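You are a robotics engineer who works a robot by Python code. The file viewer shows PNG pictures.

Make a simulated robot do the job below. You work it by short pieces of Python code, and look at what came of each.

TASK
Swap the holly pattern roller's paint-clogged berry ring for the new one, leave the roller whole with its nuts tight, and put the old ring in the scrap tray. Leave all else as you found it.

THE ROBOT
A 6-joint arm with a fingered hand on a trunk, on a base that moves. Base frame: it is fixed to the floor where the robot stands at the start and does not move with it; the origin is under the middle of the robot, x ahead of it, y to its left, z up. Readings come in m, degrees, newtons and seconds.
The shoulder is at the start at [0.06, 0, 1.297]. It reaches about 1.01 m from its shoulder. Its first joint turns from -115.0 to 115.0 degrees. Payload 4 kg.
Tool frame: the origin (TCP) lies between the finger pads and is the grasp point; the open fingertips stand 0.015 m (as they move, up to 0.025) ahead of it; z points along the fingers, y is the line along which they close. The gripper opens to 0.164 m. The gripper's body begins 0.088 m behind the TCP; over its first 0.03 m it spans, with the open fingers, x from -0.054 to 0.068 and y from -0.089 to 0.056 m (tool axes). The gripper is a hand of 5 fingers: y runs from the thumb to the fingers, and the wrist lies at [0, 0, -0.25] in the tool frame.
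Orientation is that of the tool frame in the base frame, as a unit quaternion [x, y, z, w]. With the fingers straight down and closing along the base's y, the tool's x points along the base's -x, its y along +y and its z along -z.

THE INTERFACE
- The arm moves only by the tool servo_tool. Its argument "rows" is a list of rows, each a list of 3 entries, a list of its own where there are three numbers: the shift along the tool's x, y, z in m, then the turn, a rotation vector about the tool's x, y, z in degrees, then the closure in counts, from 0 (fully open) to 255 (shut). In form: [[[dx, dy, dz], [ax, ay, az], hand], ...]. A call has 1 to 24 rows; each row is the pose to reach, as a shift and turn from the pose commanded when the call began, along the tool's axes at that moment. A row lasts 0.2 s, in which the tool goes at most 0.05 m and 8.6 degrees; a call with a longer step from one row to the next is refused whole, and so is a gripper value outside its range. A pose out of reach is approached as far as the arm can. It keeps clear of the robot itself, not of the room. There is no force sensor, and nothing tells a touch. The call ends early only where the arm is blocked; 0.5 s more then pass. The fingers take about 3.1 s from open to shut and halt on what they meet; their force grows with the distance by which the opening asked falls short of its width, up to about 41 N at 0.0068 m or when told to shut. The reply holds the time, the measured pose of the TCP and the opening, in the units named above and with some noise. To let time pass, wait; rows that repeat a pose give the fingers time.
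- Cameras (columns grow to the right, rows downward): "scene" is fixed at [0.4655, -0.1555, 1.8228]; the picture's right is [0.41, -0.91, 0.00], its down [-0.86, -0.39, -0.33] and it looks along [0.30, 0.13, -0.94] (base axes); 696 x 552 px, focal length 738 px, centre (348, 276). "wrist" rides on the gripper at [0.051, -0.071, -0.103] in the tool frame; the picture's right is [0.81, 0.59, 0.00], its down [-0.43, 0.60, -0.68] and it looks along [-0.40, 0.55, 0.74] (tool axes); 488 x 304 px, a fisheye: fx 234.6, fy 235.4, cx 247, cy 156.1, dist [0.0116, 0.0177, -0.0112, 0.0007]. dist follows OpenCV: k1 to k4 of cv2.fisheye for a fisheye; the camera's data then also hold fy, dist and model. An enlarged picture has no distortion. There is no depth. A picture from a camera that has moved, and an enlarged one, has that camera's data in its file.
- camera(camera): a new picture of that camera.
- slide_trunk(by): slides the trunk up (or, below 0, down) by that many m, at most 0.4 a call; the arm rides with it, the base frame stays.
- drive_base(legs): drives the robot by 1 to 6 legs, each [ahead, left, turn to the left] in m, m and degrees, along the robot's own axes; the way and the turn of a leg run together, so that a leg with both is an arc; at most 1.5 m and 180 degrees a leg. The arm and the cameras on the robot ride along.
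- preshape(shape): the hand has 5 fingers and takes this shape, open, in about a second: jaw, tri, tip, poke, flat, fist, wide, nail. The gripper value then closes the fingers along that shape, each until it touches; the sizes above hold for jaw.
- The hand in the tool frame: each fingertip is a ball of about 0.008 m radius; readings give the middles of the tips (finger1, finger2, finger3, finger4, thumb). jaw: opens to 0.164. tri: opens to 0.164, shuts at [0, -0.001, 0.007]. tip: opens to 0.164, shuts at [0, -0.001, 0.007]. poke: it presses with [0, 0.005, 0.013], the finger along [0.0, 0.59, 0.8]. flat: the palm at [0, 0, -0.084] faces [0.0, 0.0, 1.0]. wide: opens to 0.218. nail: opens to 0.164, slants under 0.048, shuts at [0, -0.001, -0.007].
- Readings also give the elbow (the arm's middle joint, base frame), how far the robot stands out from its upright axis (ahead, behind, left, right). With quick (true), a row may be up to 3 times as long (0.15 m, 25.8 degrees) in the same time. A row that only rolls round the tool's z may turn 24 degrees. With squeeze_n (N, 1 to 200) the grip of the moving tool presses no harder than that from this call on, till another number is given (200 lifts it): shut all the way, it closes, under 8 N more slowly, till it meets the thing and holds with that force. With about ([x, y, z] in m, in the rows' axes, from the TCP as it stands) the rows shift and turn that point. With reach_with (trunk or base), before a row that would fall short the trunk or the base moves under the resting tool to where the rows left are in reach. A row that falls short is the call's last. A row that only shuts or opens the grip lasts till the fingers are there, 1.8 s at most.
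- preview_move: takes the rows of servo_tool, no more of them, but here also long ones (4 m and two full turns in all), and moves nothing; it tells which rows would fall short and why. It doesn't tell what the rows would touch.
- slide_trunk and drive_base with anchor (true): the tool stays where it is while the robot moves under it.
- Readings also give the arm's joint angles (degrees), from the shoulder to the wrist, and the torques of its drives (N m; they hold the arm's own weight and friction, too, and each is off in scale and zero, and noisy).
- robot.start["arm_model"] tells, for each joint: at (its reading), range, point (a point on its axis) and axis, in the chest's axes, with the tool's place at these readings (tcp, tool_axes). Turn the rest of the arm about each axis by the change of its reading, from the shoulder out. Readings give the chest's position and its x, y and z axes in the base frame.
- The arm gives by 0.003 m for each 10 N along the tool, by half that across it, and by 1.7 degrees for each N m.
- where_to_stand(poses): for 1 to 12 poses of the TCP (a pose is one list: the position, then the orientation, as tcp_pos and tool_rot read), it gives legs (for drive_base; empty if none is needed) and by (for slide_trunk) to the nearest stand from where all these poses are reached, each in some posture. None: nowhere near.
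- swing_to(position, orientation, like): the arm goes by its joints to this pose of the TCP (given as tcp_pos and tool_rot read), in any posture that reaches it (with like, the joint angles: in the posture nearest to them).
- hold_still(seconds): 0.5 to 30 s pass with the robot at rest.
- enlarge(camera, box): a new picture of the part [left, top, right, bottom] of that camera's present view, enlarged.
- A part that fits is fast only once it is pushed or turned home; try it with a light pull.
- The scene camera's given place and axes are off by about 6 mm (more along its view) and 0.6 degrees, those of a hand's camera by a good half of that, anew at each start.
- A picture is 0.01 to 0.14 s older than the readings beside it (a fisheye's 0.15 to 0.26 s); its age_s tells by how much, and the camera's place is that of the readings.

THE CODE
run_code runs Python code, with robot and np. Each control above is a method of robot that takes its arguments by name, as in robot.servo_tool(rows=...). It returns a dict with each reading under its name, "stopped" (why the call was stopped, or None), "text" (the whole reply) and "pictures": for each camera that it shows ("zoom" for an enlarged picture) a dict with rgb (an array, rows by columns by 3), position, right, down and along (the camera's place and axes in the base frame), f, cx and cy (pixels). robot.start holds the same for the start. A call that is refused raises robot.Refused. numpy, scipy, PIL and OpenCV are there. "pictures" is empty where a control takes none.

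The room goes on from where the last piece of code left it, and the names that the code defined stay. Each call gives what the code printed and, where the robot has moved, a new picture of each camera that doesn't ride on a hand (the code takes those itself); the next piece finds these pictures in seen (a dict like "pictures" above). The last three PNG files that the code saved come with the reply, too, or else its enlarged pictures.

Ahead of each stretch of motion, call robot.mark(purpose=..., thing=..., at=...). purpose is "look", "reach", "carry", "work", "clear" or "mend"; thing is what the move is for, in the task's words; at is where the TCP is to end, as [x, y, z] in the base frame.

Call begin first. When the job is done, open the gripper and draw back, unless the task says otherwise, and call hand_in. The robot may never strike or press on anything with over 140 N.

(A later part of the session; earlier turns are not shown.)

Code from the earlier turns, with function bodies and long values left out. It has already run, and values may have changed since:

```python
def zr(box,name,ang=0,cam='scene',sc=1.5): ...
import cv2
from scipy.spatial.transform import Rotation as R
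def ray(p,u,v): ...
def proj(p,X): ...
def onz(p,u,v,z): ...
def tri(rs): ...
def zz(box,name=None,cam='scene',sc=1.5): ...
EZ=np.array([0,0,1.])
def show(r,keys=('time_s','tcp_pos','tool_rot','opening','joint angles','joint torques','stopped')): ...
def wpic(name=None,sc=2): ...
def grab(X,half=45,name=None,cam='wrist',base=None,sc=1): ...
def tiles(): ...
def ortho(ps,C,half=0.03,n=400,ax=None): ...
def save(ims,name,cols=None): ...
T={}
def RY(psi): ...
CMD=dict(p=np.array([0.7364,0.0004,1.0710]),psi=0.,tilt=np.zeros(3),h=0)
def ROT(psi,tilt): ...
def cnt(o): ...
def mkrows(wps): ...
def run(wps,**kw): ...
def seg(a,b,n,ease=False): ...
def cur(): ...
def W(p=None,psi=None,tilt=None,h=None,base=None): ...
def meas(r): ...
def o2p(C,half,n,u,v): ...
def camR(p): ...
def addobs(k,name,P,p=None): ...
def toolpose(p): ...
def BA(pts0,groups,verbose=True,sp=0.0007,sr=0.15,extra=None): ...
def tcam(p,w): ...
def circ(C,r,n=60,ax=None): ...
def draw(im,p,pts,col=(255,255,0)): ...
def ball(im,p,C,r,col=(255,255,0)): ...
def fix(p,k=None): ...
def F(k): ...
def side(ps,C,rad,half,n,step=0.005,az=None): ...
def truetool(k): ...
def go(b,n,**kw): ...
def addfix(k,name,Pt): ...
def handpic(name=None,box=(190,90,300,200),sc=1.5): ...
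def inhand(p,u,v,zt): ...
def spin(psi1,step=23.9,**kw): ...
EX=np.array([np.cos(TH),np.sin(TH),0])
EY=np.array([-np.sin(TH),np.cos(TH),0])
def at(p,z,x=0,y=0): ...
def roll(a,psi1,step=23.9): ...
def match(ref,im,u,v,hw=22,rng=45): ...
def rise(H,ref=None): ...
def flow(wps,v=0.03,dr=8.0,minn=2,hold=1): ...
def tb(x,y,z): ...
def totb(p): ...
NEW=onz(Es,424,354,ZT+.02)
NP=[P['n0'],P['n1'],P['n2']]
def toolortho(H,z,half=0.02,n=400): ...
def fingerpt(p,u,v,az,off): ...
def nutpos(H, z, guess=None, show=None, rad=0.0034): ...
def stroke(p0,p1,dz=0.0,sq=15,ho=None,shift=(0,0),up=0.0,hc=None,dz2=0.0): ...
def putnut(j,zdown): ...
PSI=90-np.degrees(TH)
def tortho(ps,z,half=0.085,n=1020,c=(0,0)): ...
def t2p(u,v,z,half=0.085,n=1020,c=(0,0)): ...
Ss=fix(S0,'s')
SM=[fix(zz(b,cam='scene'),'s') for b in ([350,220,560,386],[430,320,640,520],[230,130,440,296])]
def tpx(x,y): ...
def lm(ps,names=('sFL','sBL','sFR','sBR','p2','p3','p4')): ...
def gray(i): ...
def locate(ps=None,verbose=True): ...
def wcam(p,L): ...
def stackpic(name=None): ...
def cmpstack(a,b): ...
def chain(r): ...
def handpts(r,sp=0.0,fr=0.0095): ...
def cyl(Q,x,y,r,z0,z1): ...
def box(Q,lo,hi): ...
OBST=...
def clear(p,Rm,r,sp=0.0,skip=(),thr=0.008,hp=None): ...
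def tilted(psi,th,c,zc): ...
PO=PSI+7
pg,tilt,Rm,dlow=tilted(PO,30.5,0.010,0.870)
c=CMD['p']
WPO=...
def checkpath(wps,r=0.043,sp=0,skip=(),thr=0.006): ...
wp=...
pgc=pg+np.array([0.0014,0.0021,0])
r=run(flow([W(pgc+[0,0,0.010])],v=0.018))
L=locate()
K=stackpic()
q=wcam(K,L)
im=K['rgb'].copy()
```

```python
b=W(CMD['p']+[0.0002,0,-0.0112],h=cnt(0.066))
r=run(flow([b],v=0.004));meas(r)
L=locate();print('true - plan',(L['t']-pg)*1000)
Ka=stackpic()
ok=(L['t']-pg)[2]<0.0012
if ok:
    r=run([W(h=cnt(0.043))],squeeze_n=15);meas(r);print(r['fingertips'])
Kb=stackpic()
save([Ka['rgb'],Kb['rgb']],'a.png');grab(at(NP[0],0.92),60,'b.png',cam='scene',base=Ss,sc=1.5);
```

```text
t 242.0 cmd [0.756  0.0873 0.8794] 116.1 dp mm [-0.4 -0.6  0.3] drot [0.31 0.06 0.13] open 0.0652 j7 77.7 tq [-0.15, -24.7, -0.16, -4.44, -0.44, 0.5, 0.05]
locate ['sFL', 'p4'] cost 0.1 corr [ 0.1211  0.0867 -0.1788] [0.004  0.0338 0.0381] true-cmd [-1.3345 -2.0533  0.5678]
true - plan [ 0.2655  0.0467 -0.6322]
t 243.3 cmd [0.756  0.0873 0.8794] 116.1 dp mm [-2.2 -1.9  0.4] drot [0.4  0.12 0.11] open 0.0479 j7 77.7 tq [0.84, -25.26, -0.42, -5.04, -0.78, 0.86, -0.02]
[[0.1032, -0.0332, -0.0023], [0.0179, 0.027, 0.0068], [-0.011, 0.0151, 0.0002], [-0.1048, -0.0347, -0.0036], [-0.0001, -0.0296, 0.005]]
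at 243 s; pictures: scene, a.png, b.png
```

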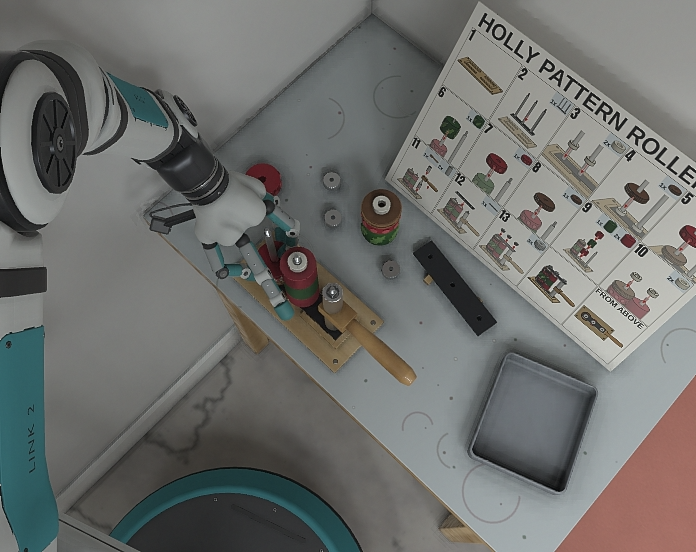

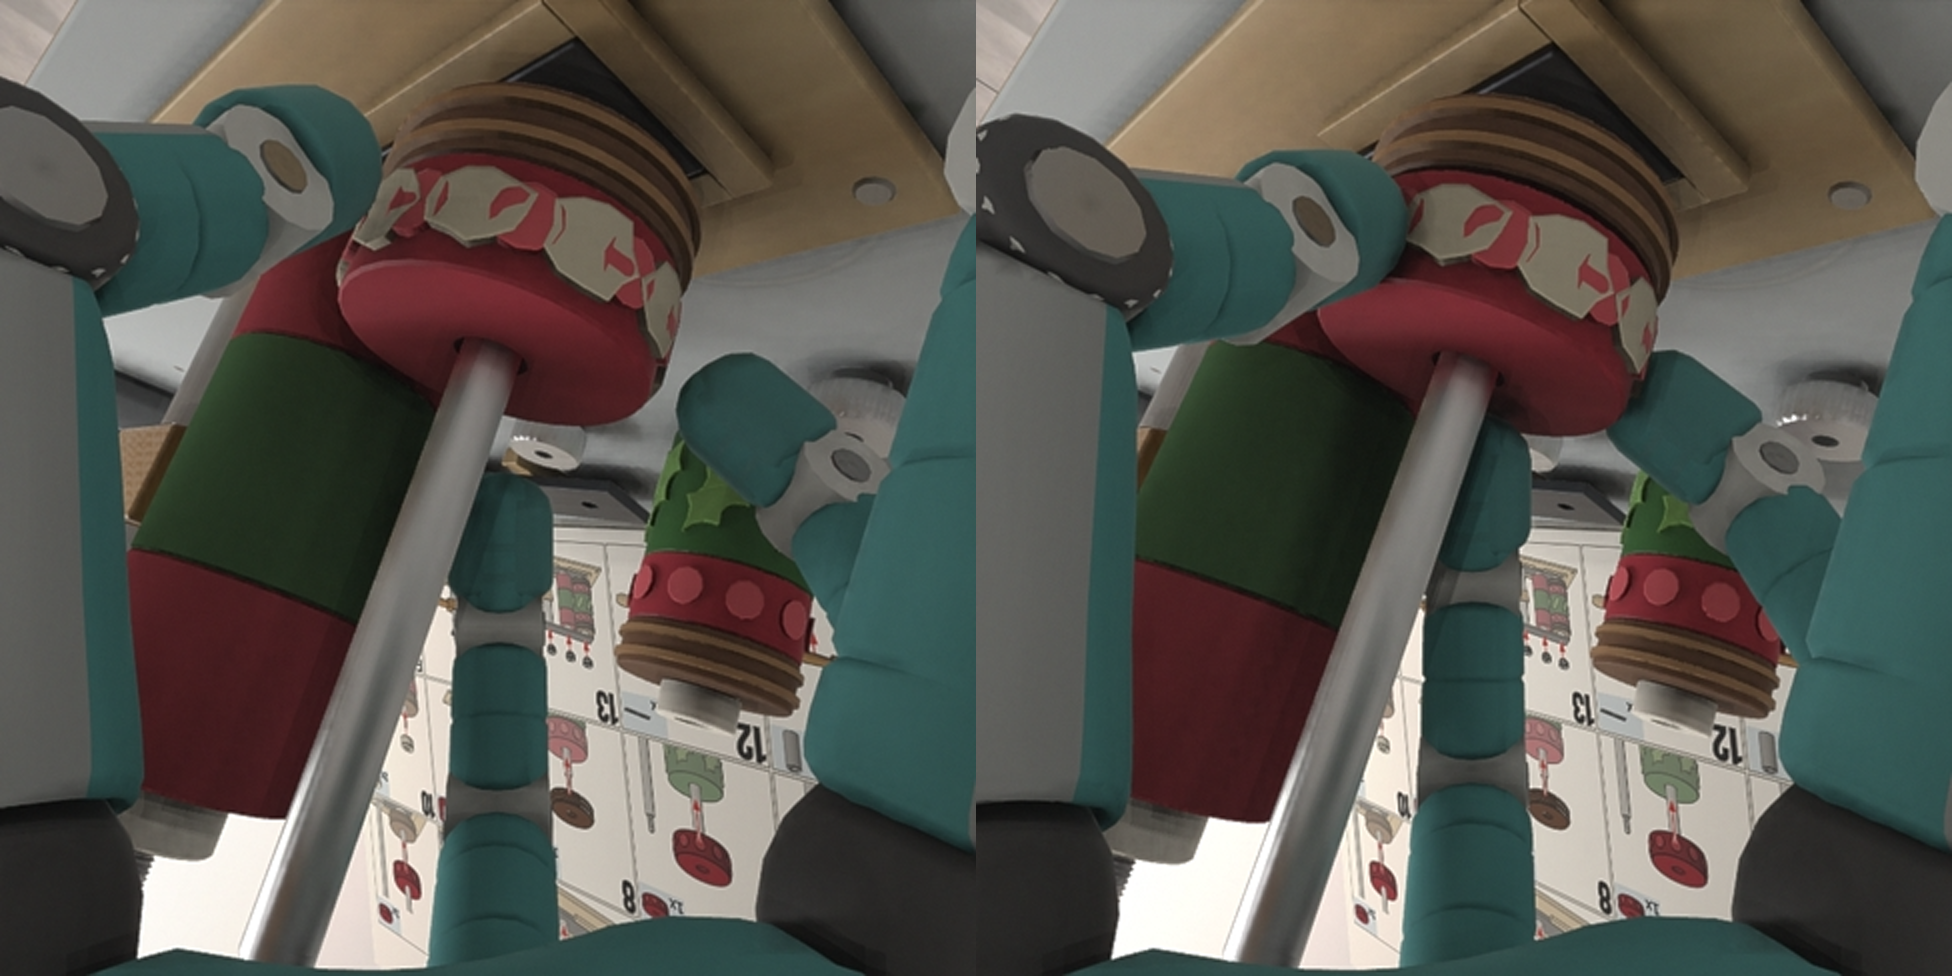

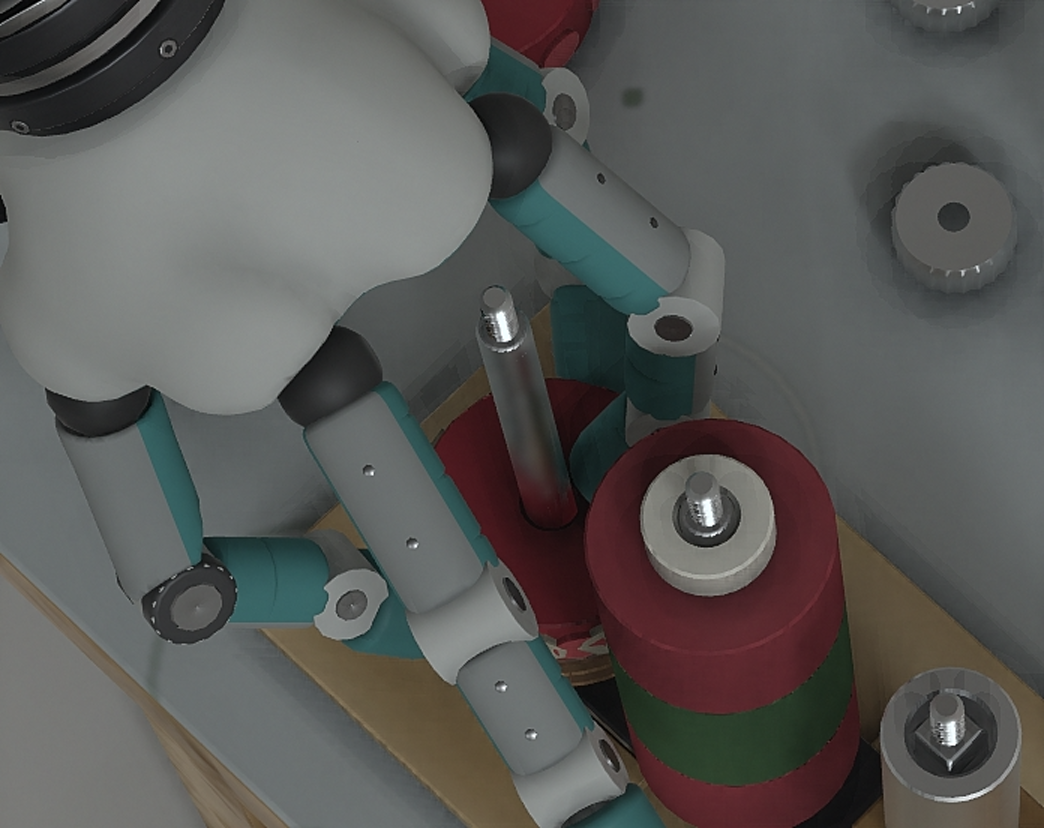

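```python
L=locate()
print([totb(L['t']+L['R']@np.array(t)) for t in r['fingertips']])
TRAY=tb(0.078,-0.40,0.85)
robot.mark(purpose='carry',thing='paint-clogged berry ring',at=[float(x) for x in TRAY])
r=run(flow([W(CMD['p']+[0,0,0.025])],v=0.005));meas(r);print(r['fingertips'])
L=locate();print([totb(L['t']+L['R']@np.array(t)) for t in r['fingertips']])
Kc=stackpic('a.png');grab(at(NP[0],0.92),60,'b.png',cam='scene',base=Ss,sc=1.5);
```

```text
locate ['sFL', 'p3', 'p4'] cost 0.3 corr [ 0.1689 -0.0378 -0.557 ] [-0.0146  0.0283  0.0501] true-cmd [-1.7655 -1.6476  0.0361]
[array([-0.0188,  0.0972,  0.8267]), array([0.0288, 0.014 , 0.8691]), array([ 0.0122, -0.0067,  0.8869]), array([-0.0509, -0.0818,  0.9277]), array([-0.0297,  0.004 ,  0.8706])]
t 245.3 cmd [0.756  0.0873 0.9044] 116.1 dp mm [-0.5 -1.   0.5] drot [-0.03 -0.28  0.13] open 0.0457 j7 77.0 tq [0.98, -24.29, -0.4, -5.76, -0.72, 0.88, -0.01]
[[0.0998, -0.032, 0.0], [0.0179, 0.027, 0.0068], [-0.0085, 0.0144, 0.0006], [-0.0903, -0.0289, 0.0047], [-0.0001, -0.0296, 0.005]]
locate ['p3', 'p4'] cost 1.2 corr [-1.9077  0.1915 -0.7323] [-0.0135  0.0293  0.0489] true-cmd [-1.9352 -1.6805 -0.4936]
[array([-0.0178,  0.0925,  0.8502]), array([0.0287, 0.0139, 0.8937]), array([ 0.0118, -0.0047,  0.9098]), array([-0.0426, -0.0737,  0.9392]), array([-0.0298,  0.0038,  0.8949])]
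at 245 s; pictures: scene, a.png, b.png
```

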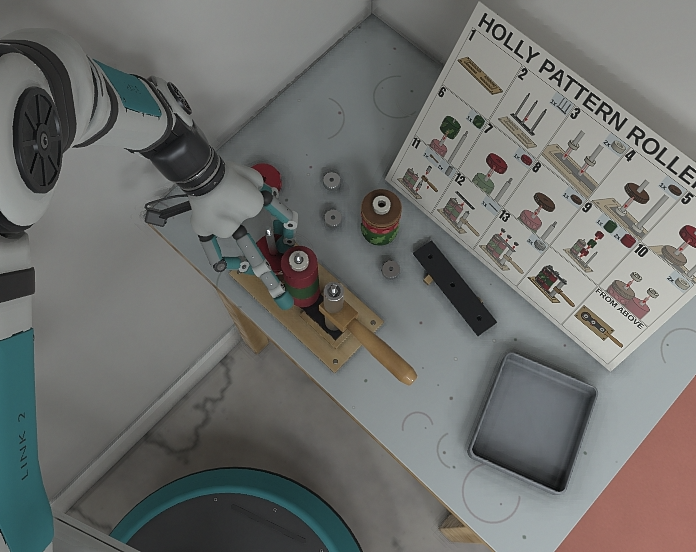

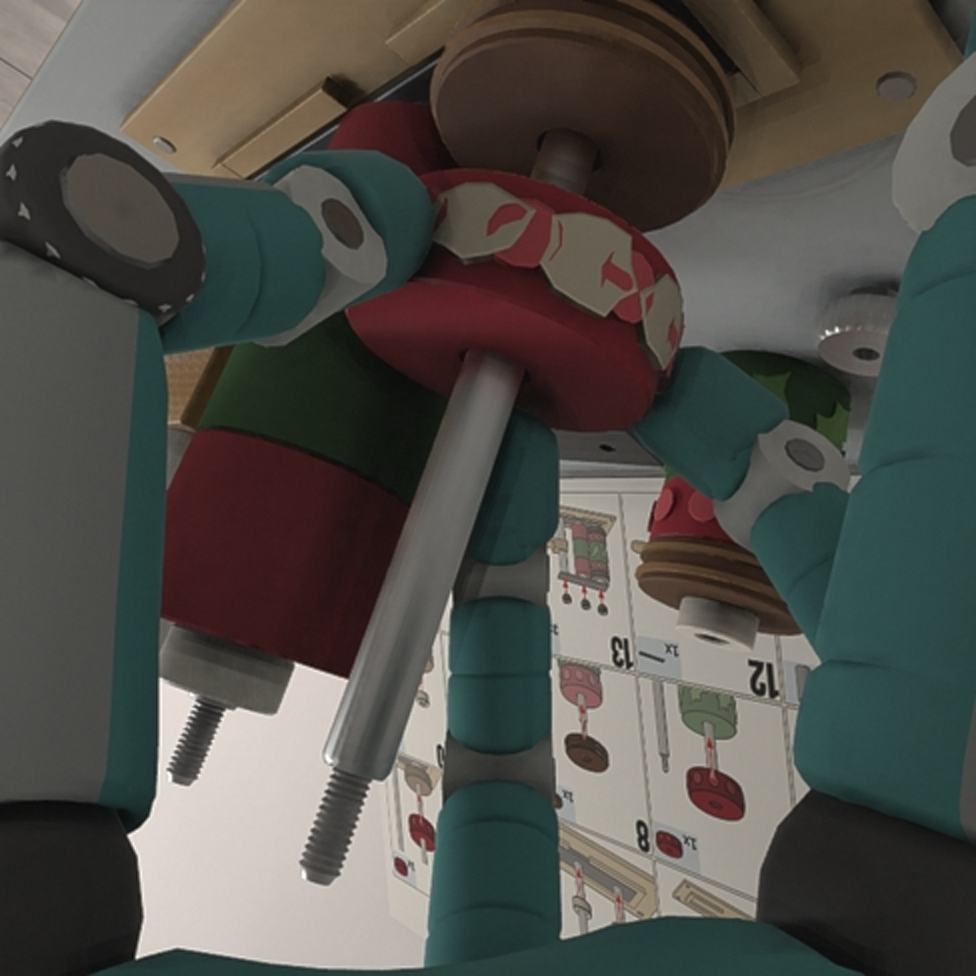

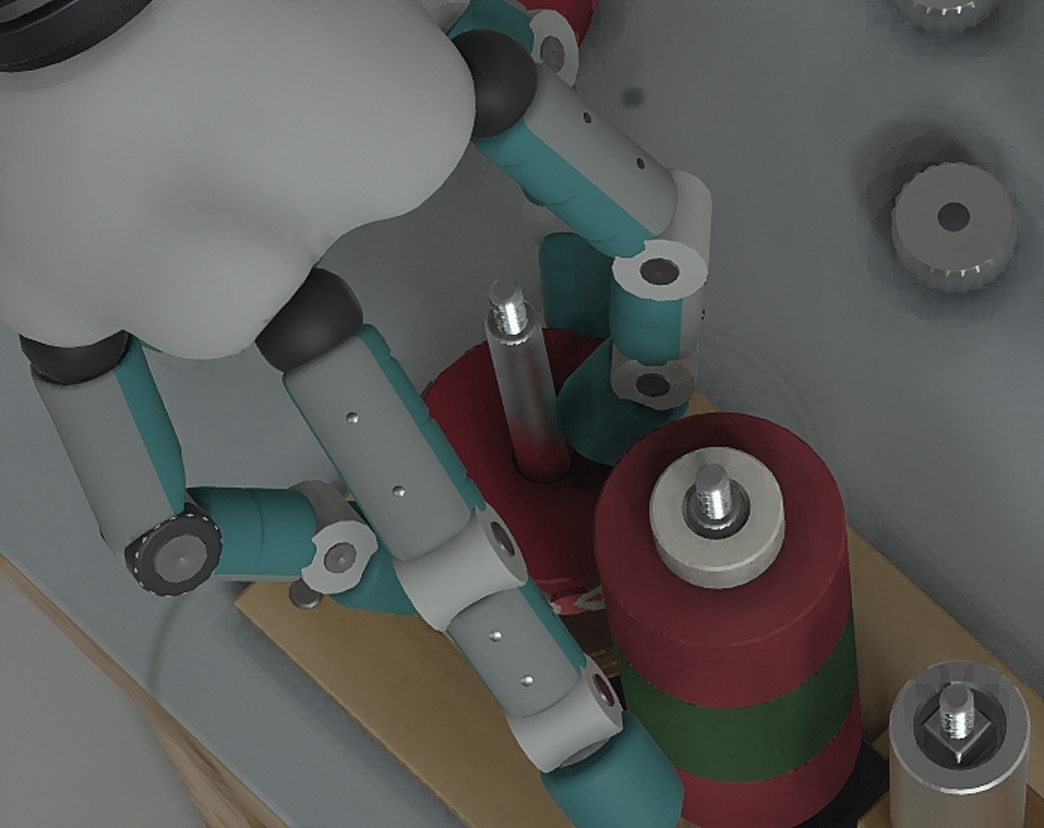

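```python
c=CMD['p']
r=run(flow([W(c+[0,0,0.015]-EX*0.001),W(c+[0,0,0.079]-EX*0.001)],v=0.007,hold=2));meas(r);print(r['fingertips'])
L=locate();print([totb(L['t']+L['R']@np.array(t)) for t in r['fingertips']])
Kd=stackpic('a.png');grab(at(NP[0],0.92),60,'b.png',cam='scene',base=Ss,sc=1.5);
```

```text
t 248.8 cmd [0.7551 0.0877 0.9834] 116.1 dp mm [-2.3 -0.8  0.4] drot [-0.03 -0.28  0.13] open 0.0424 j7 73.0 tq [-0.4, -23.02, -0.07, -6.06, -0.51, 0.48, 0.02]
[[0.0998, -0.032, 0.0], [0.0191, 0.0271, 0.0057], [-0.0112, 0.0152, 0.0027], [-0.0903, -0.0289, 0.0047], [-0.0007, -0.0289, 0.0058]]
locate ['sBL', 'p4', 'p6'] cost 1.1 corr [-0.4656 -0.4604  1.5751] [ 0.0127 -0.0088 -0.0002] true-cmd [-1.111  -1.6249  0.8912]
[array([-0.0179,  0.0929,  0.9307]), array([0.0287, 0.0157, 0.9744]), array([ 0.0121, -0.0079,  0.9898]), array([-0.0429, -0.0734,  1.0195]), array([-0.0294,  0.0032,  0.975 ])]
at 249 s; pictures: scene, a.png, b.png
```

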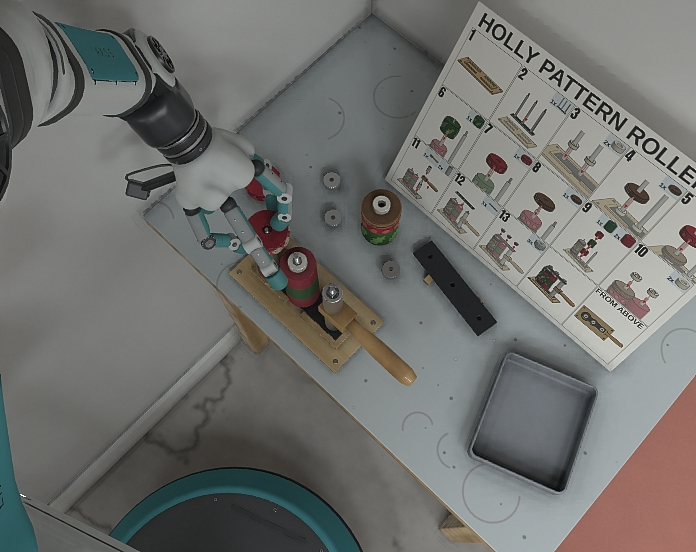

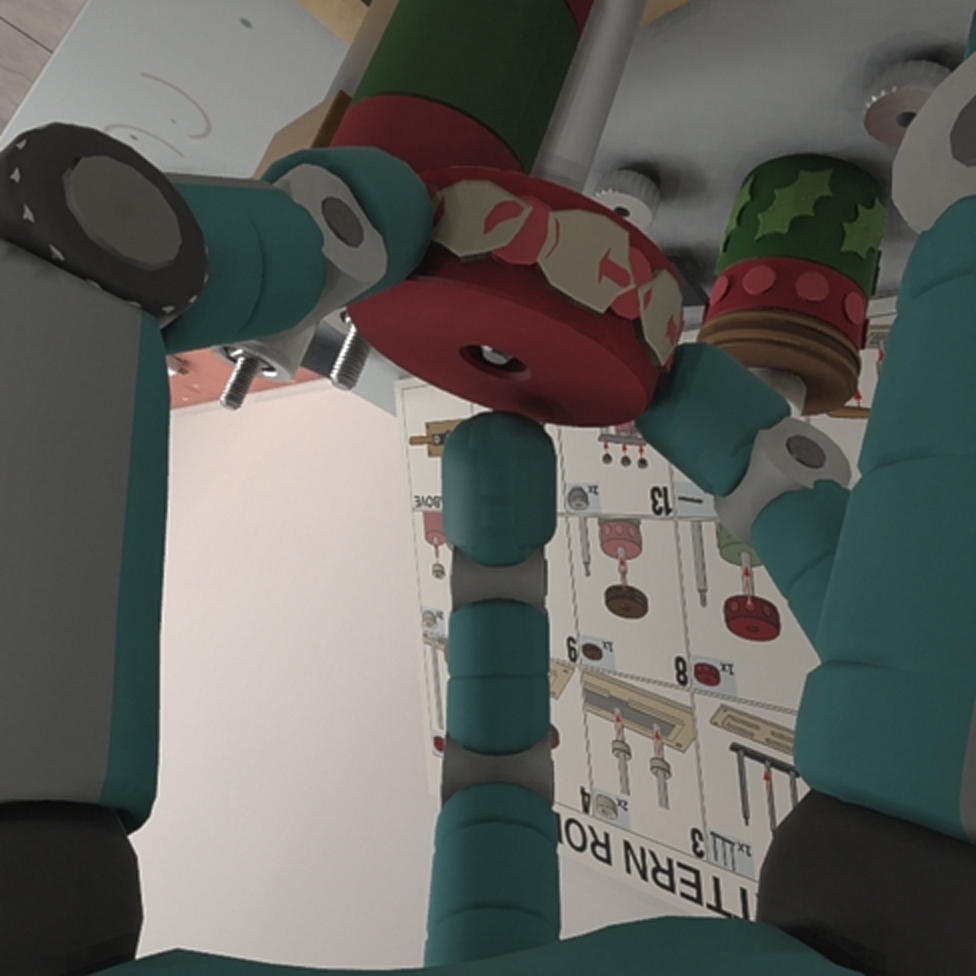

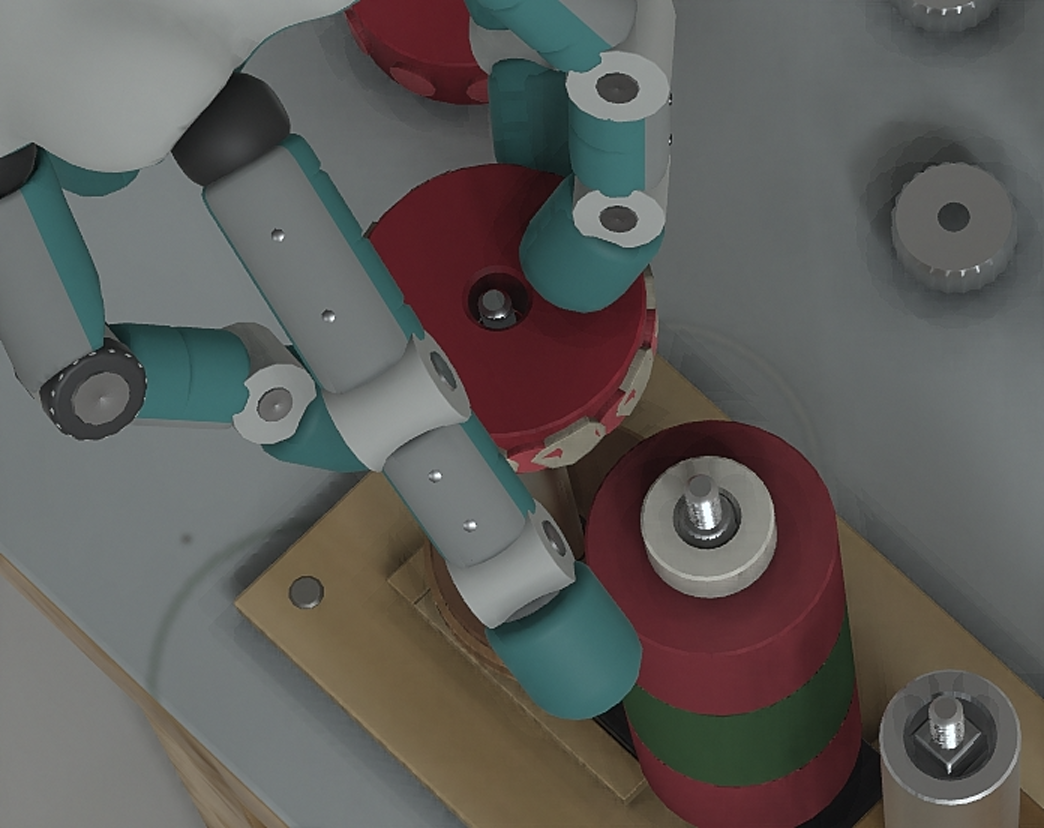

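```python
RC=L['R'].T@(at(NP[0],0.9688)-L['t']);RA=L['R'].T@EZ;print('ring in tool',RC,RA)
tc=np.array([onz(Ss,*q,0.85) for q in [(508,352),(598,388),(562,495),(467,456)]]);print(tc);TRAY=tc.mean(0)
def trayd(Q):
    X=NP[0]+Q[:,:1]*EX+Q[:,1:2]*EY;d=np.abs(X[:,:2]-TRAY[:2])-np.array([0.075,0.062])
    a=np.abs(np.linalg.norm(np.maximum(d,0),axis=1)+np.minimum(d.max(1),0))-0.003
    return np.hypot(np.maximum(a,0),np.maximum(Q[:,2]-0.856,0))
OBST['tray']=trayd
pT=92;dT=RY(pT).apply([np.cos(np.radians(-18)),np.sin(np.radians(-18)),0]);tT=np.cross(EZ,dT)*10
RT=ROT(pT,tT);ax=RT.apply(RA);ang=np.arccos(ax[2]);low=0.0265*np.sin(ang)+0.010*np.cos(ang)
pT0=at(TRAY,0.8215+low)-RT.apply(RC);print('ring tilt',np.degrees(ang),'final',pT0,clear(pT0,RT,0.034,1.0),clear(pT0,RT,0.043,0.0))
c=CMD['p'];t0=CMD['tilt'].copy()
wp=flow([W(c+[0,0,0.02]),W(c+[0,0,0.04])],v=0.009,hold=0)[:-1]
sv=dict(CMD);CMD.update(p=wp[-1][0])
wp+=flow([W(at(c,1.04,0.05,-0.04),psi=PO-3,tilt=t0*0.85+tT*0.15),W(tb(0.08,-0.27,1.02),psi=pT+6,tilt=t0*0.25+tT*0.75),W(at(pT0,0.95),psi=pT,tilt=tT),W(at(pT0,0.895),psi=pT,tilt=tT)],v=0.026,dr=5)
CMD.update(sv)
checkpath(wp,0.034,1.0,thr=0.012);print(len(wp))
print(robot.preview_move(rows=mkrows(wp[::3]))['text'])
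```

```text
ring in tool [ 0.004  -0.0007  0.0156] [-0.486   0.1594 -0.8593]
[[ 0.7703 -0.2588  0.85  ]
 [ 0.7735 -0.3842  0.85  ]
 [ 0.6247 -0.385   0.85  ]
 [ 0.6201 -0.2583  0.85  ]]
ring tilt 20.762760562252108 final [ 0.697  -0.3229  0.8563] {'f1-table': 7.2} {'th-tray': 4.8}
27
every row is in reach
fingertips at the last pose, as now bent (base frame): [[0.667, -0.224, 0.885], [0.723, -0.307, 0.895], [0.71, -0.336, 0.903], [0.663, -0.413, 0.912], [0.666, -0.324, 0.896]]
at 249 s; pictures: scene
```

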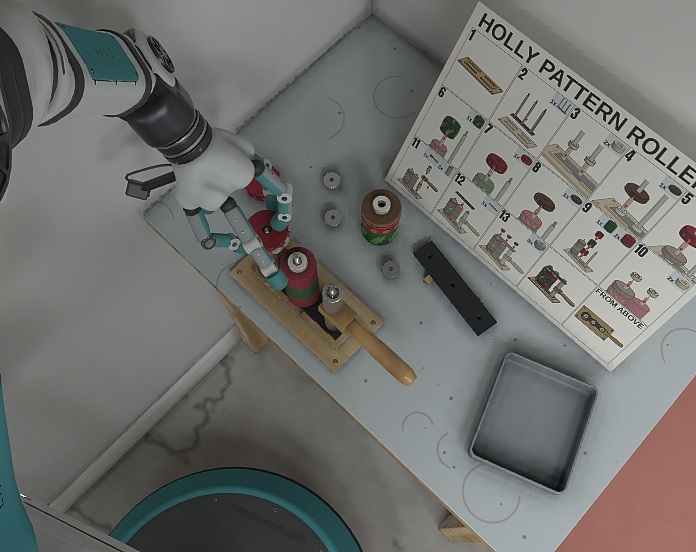

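```python
r=run(wp[:12]);r=run(wp[12:]);meas(r);print(r['fingertips'])
T[20]=tiles();wpic('a.png');Ke=stackpic('b.png')
save([ortho(F(20),at(TRAY,z),0.1,600,ax=(np.array([0,-1.,0]),np.array([-1.,0,0]))) for z in (0.845,)]+[ortho(SM,at(TRAY,0.845),0.1,600,ax=(np.array([0,-1.,0]),np.array([-1.,0,0])))],'c.png')
```

```text
t 255.9 cmd [ 0.697  -0.3229  0.895 ] 92.0 dp mm [-1.9 -0.7  1. ] drot [ 0.1  -0.26  0.18] open 0.0422 j7 -10.7 tq [-0.33, -23.06, -0.33, -4.92, -0.16, -0.1, 0.01]
[[0.1011, -0.0323, -0.001], [0.0184, 0.0261, 0.0066], [-0.0152, 0.022, 0.006], [-0.1013, -0.033, -0.0016], [-0.0004, -0.0296, 0.0073]]
at 256 s; pictures: scene, a.png, b.png, c.png
```

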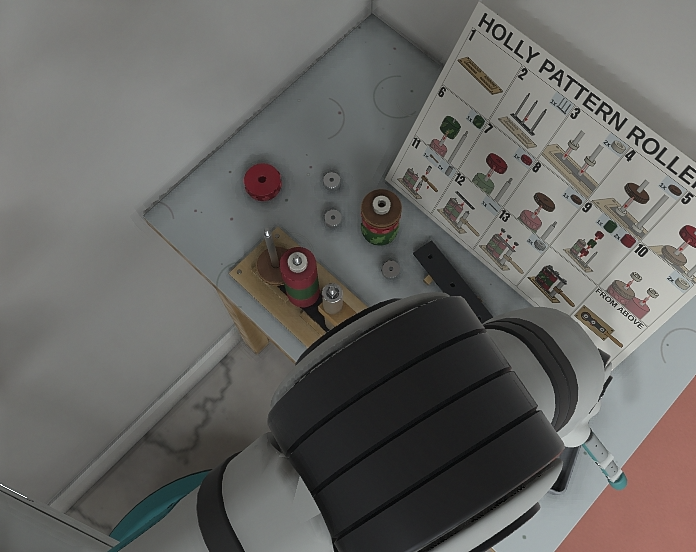

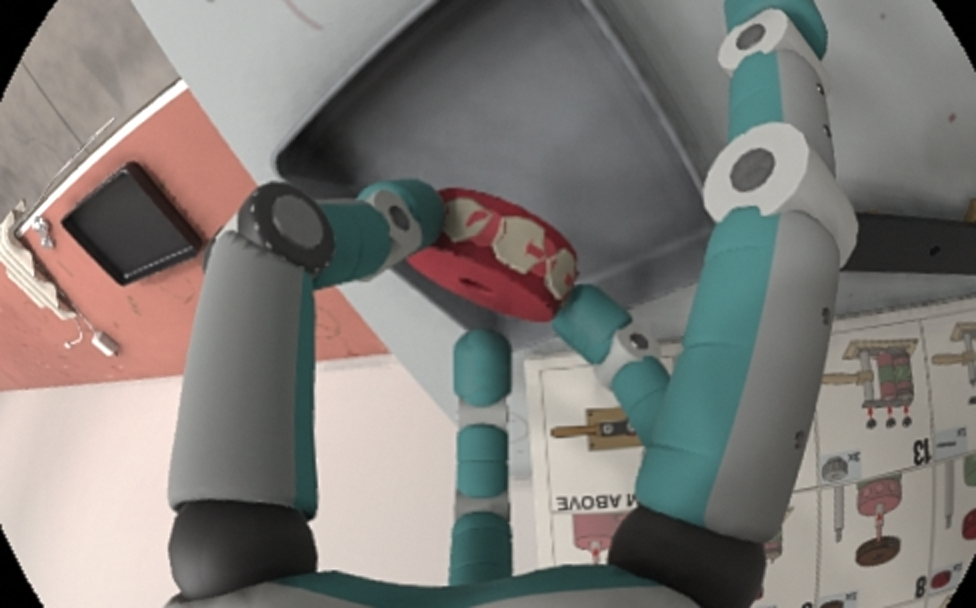

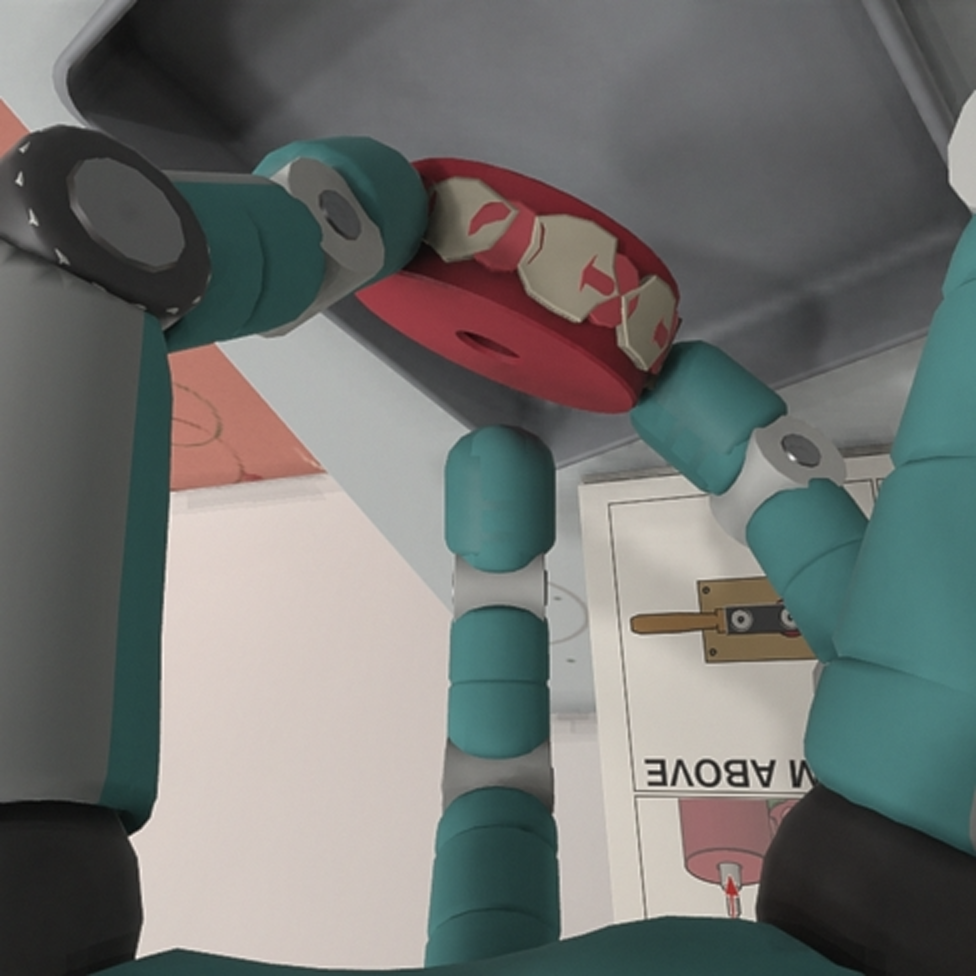

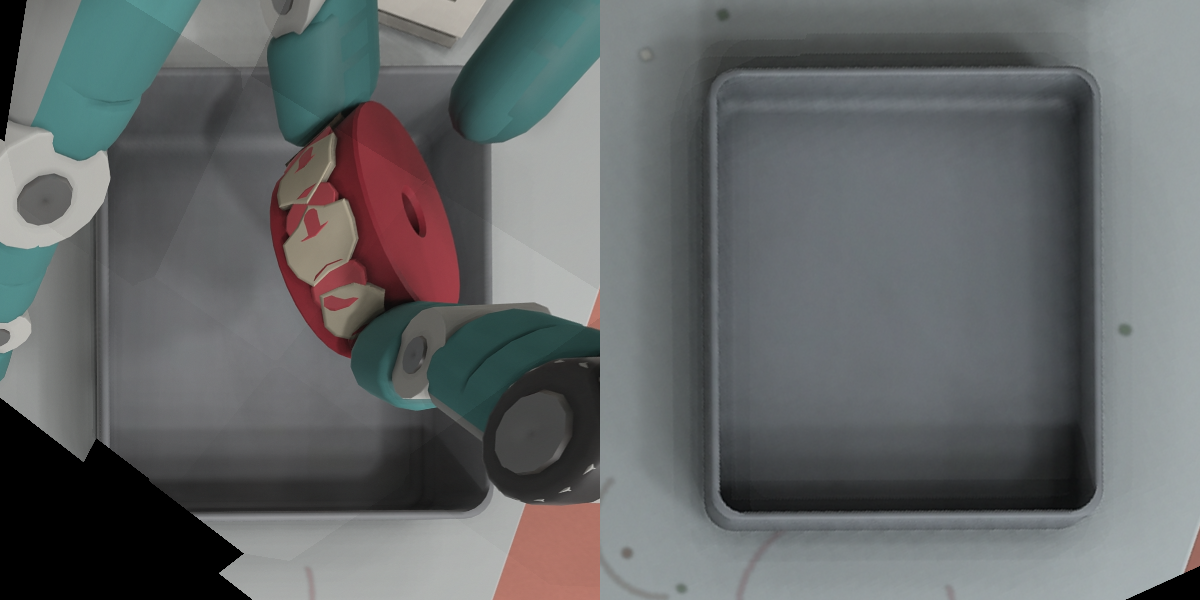

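```python
r=run(flow([W(at(CMD['p'],0.8585))],v=0.012,hold=0));meas(r)
Kf=stackpic()
robot.mark(purpose='clear',thing='paint-clogged berry ring',at=[float(x) for x in CMD['p']])
r=run([W(h=cnt(0.068))]);meas(r)
Kg=stackpic();save([Kf['rgb'],Kg['rgb']],'a.png')
Sn=fix(zz([215,140,331,232]),'s')
save([ortho(Sn,at(NEW,0.8384),0.035,420),ortho(fix(grab(at(NP[0],0.93),46,cam='scene',base=Ss),'s'),at(NP[1],0.9765),0.07,840)],'b.png')
```

```text
t 257.4 cmd [ 0.697  -0.3229  0.8585] 92.0 dp mm [-2.7 -0.7  3.1] drot [ 0.1  -0.26  0.18] open 0.0444 j7 -6.8 tq [-0.17, -22.71, -0.17, -4.61, -0.32, -0.21, 0.08]
t 259.0 cmd [ 0.697  -0.3229  0.8585] 92.0 dp mm [-2.2 -1.   1.9] drot [ 0.1  -0.26  0.18] open 0.0685 j7 -6.6 tq [-0.41, -23.01, -0.08, -4.53, -0.22, -0.06, 0.06]
at 259 s; pictures: scene, a.png, b.png
```

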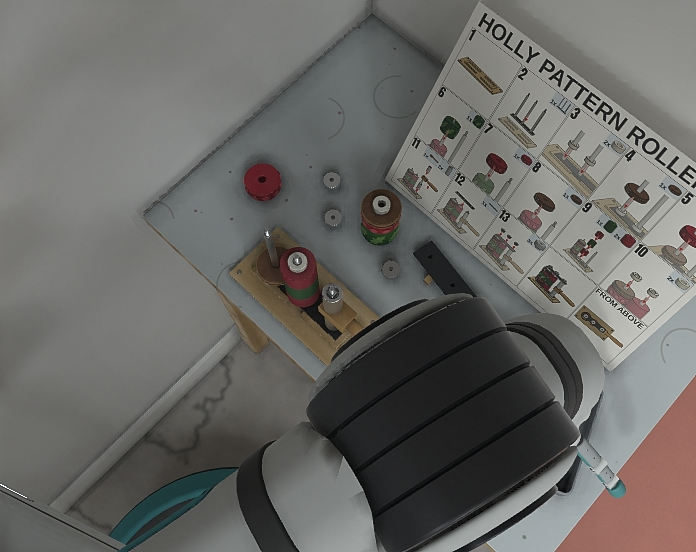

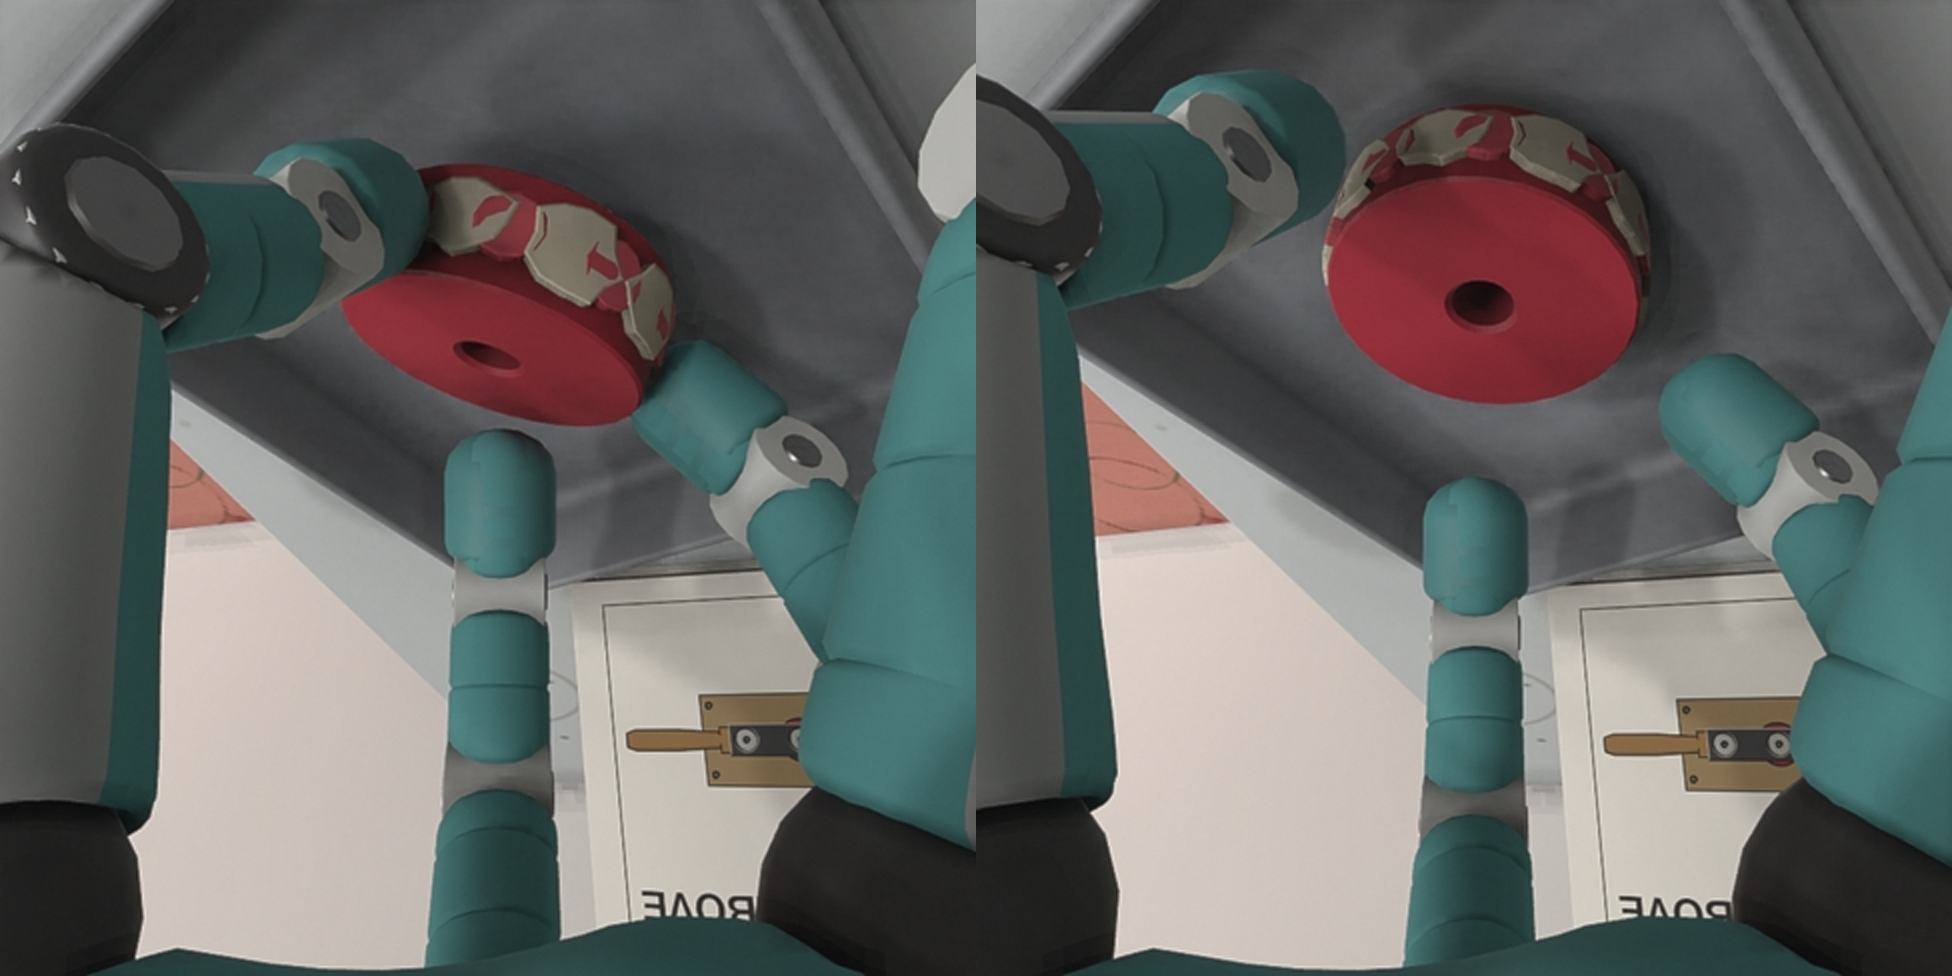

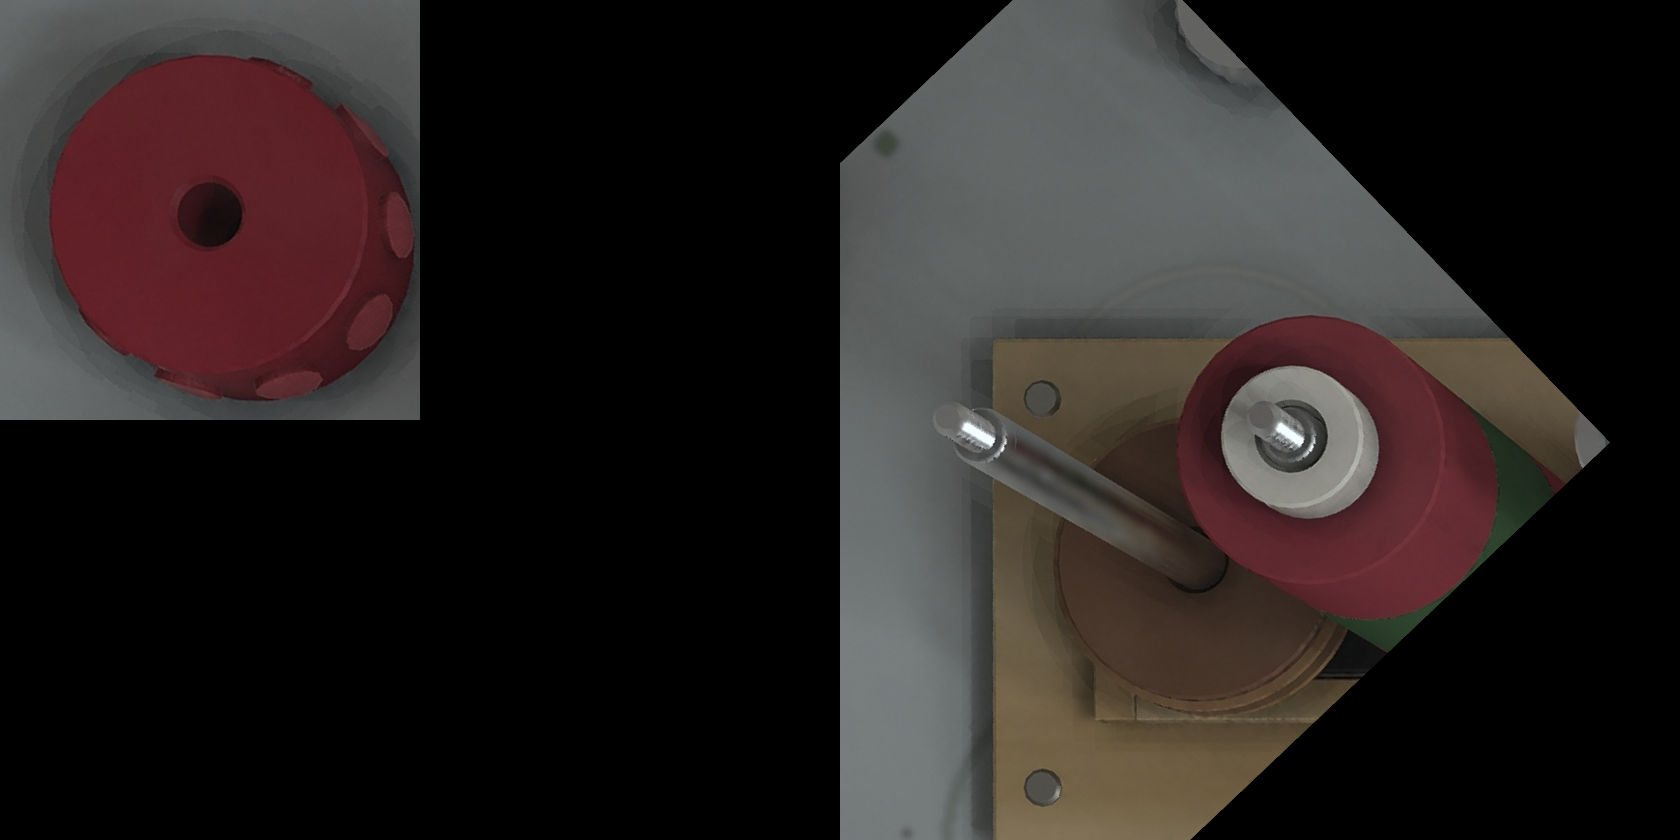

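```python
NEW=o2p(at(NEW,0.8384),.035,420,207.5,213);PN=PSI-90
tg=NEW+np.array([0.0014,0.0017,0])+EY*0.0006;c=CMD['p'];t0=CMD['tilt'].copy()
robot.mark(purpose='reach',thing='new berry ring',at=[float(tg[0]),float(tg[1]),0.839])
z3=np.zeros(3)
wp=flow([W(at(c,0.90)),W(at(c,0.98,0.01,0.04),psi=84,tilt=t0*0.6),W(tb(0.10,-0.2,1.015),psi=62,tilt=z3),W(tb(0.095,0.03,1.015),psi=PN+8,tilt=z3,h=cnt(0.072)),W(at(tg,0.98),psi=PN,tilt=z3,h=cnt(0.072)),W(at(tg,0.875),psi=PN,tilt=z3,h=cnt(0.072))],v=0.036)
del OBST['ring']
checkpath(wp+[W(at(tg,0.839),psi=PN,tilt=z3)],0.044,0.0,thr=0.012);print(len(wp))
print(clear(at(NEW,0.839),RY(PN),0.031,1.0,thr=0.015))
```

```text
23 [0.0841 0.1172 0.839 ] {'f2-table': 4.6, 'f2-new': 7.3, 'f3-table': 4.6, 'f3-new': 7.3, 'th-table': 4.6, 'th-new': 5.5}
23
{'f1-table': 6.1, 'f2-table': 4.6, 'f2-new': -6.2, 'f3-table': 4.6, 'f3-new': -6.3, 'f4-table': 6.1, 'th-table': 4.6, 'th-new': -6.8, 'cam-post': 13.0}
at 259 s; pictures: none, as the robot has not moved
```

```python
r=run(wp);meas(r)
def ringpic(name=None): return zz([165,60,315,230],name,cam='wrist',sc=2)
def ringpos(H,z,guess,L=None,show=None,rad=0.0264):
    q=wcam(H,L) if L else fix(H);half=0.036;n=576;g=at(guess,z)
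    im=ortho(q,g,half,n)
    if show is not None: show.append(im)
    return im,g
L=locate();G0=ringpic();sh=[]
im,g=ringpos(G0,0.8384,NEW,L,sh);cv2.circle(im,(288,288),int(0.0264*8000),(255,255,0),1);cv2.circle(im,(288,288),int(0.0062*8000),(255,255,0),1)
print('ring-tool',(NEW-L['t'])*1000)
save(im,'a.png');wpic('b.png');
```

```text
t 264.8 cmd [0.8717 0.1646 0.875 ] 19.1 dp mm [-0.3 -2.   0.6] drot [ 0.26  0.19 -0.02] open 0.0721 j7 -55.8 tq [-1.08, -26.57, -0.31, -6.73, -0.19, 0.1, 0.09]
locate ['p2', 'p3'] cost 1.0 corr [ 0.6302  0.6577 -0.4765] [-0.0074 -0.0322  0.0844] true-cmd [-0.6315 -1.009   0.3664]
ring-tool [ -0.9652  -1.2578 -36.9664]
at 265 s; pictures: scene, a.png, b.png
```

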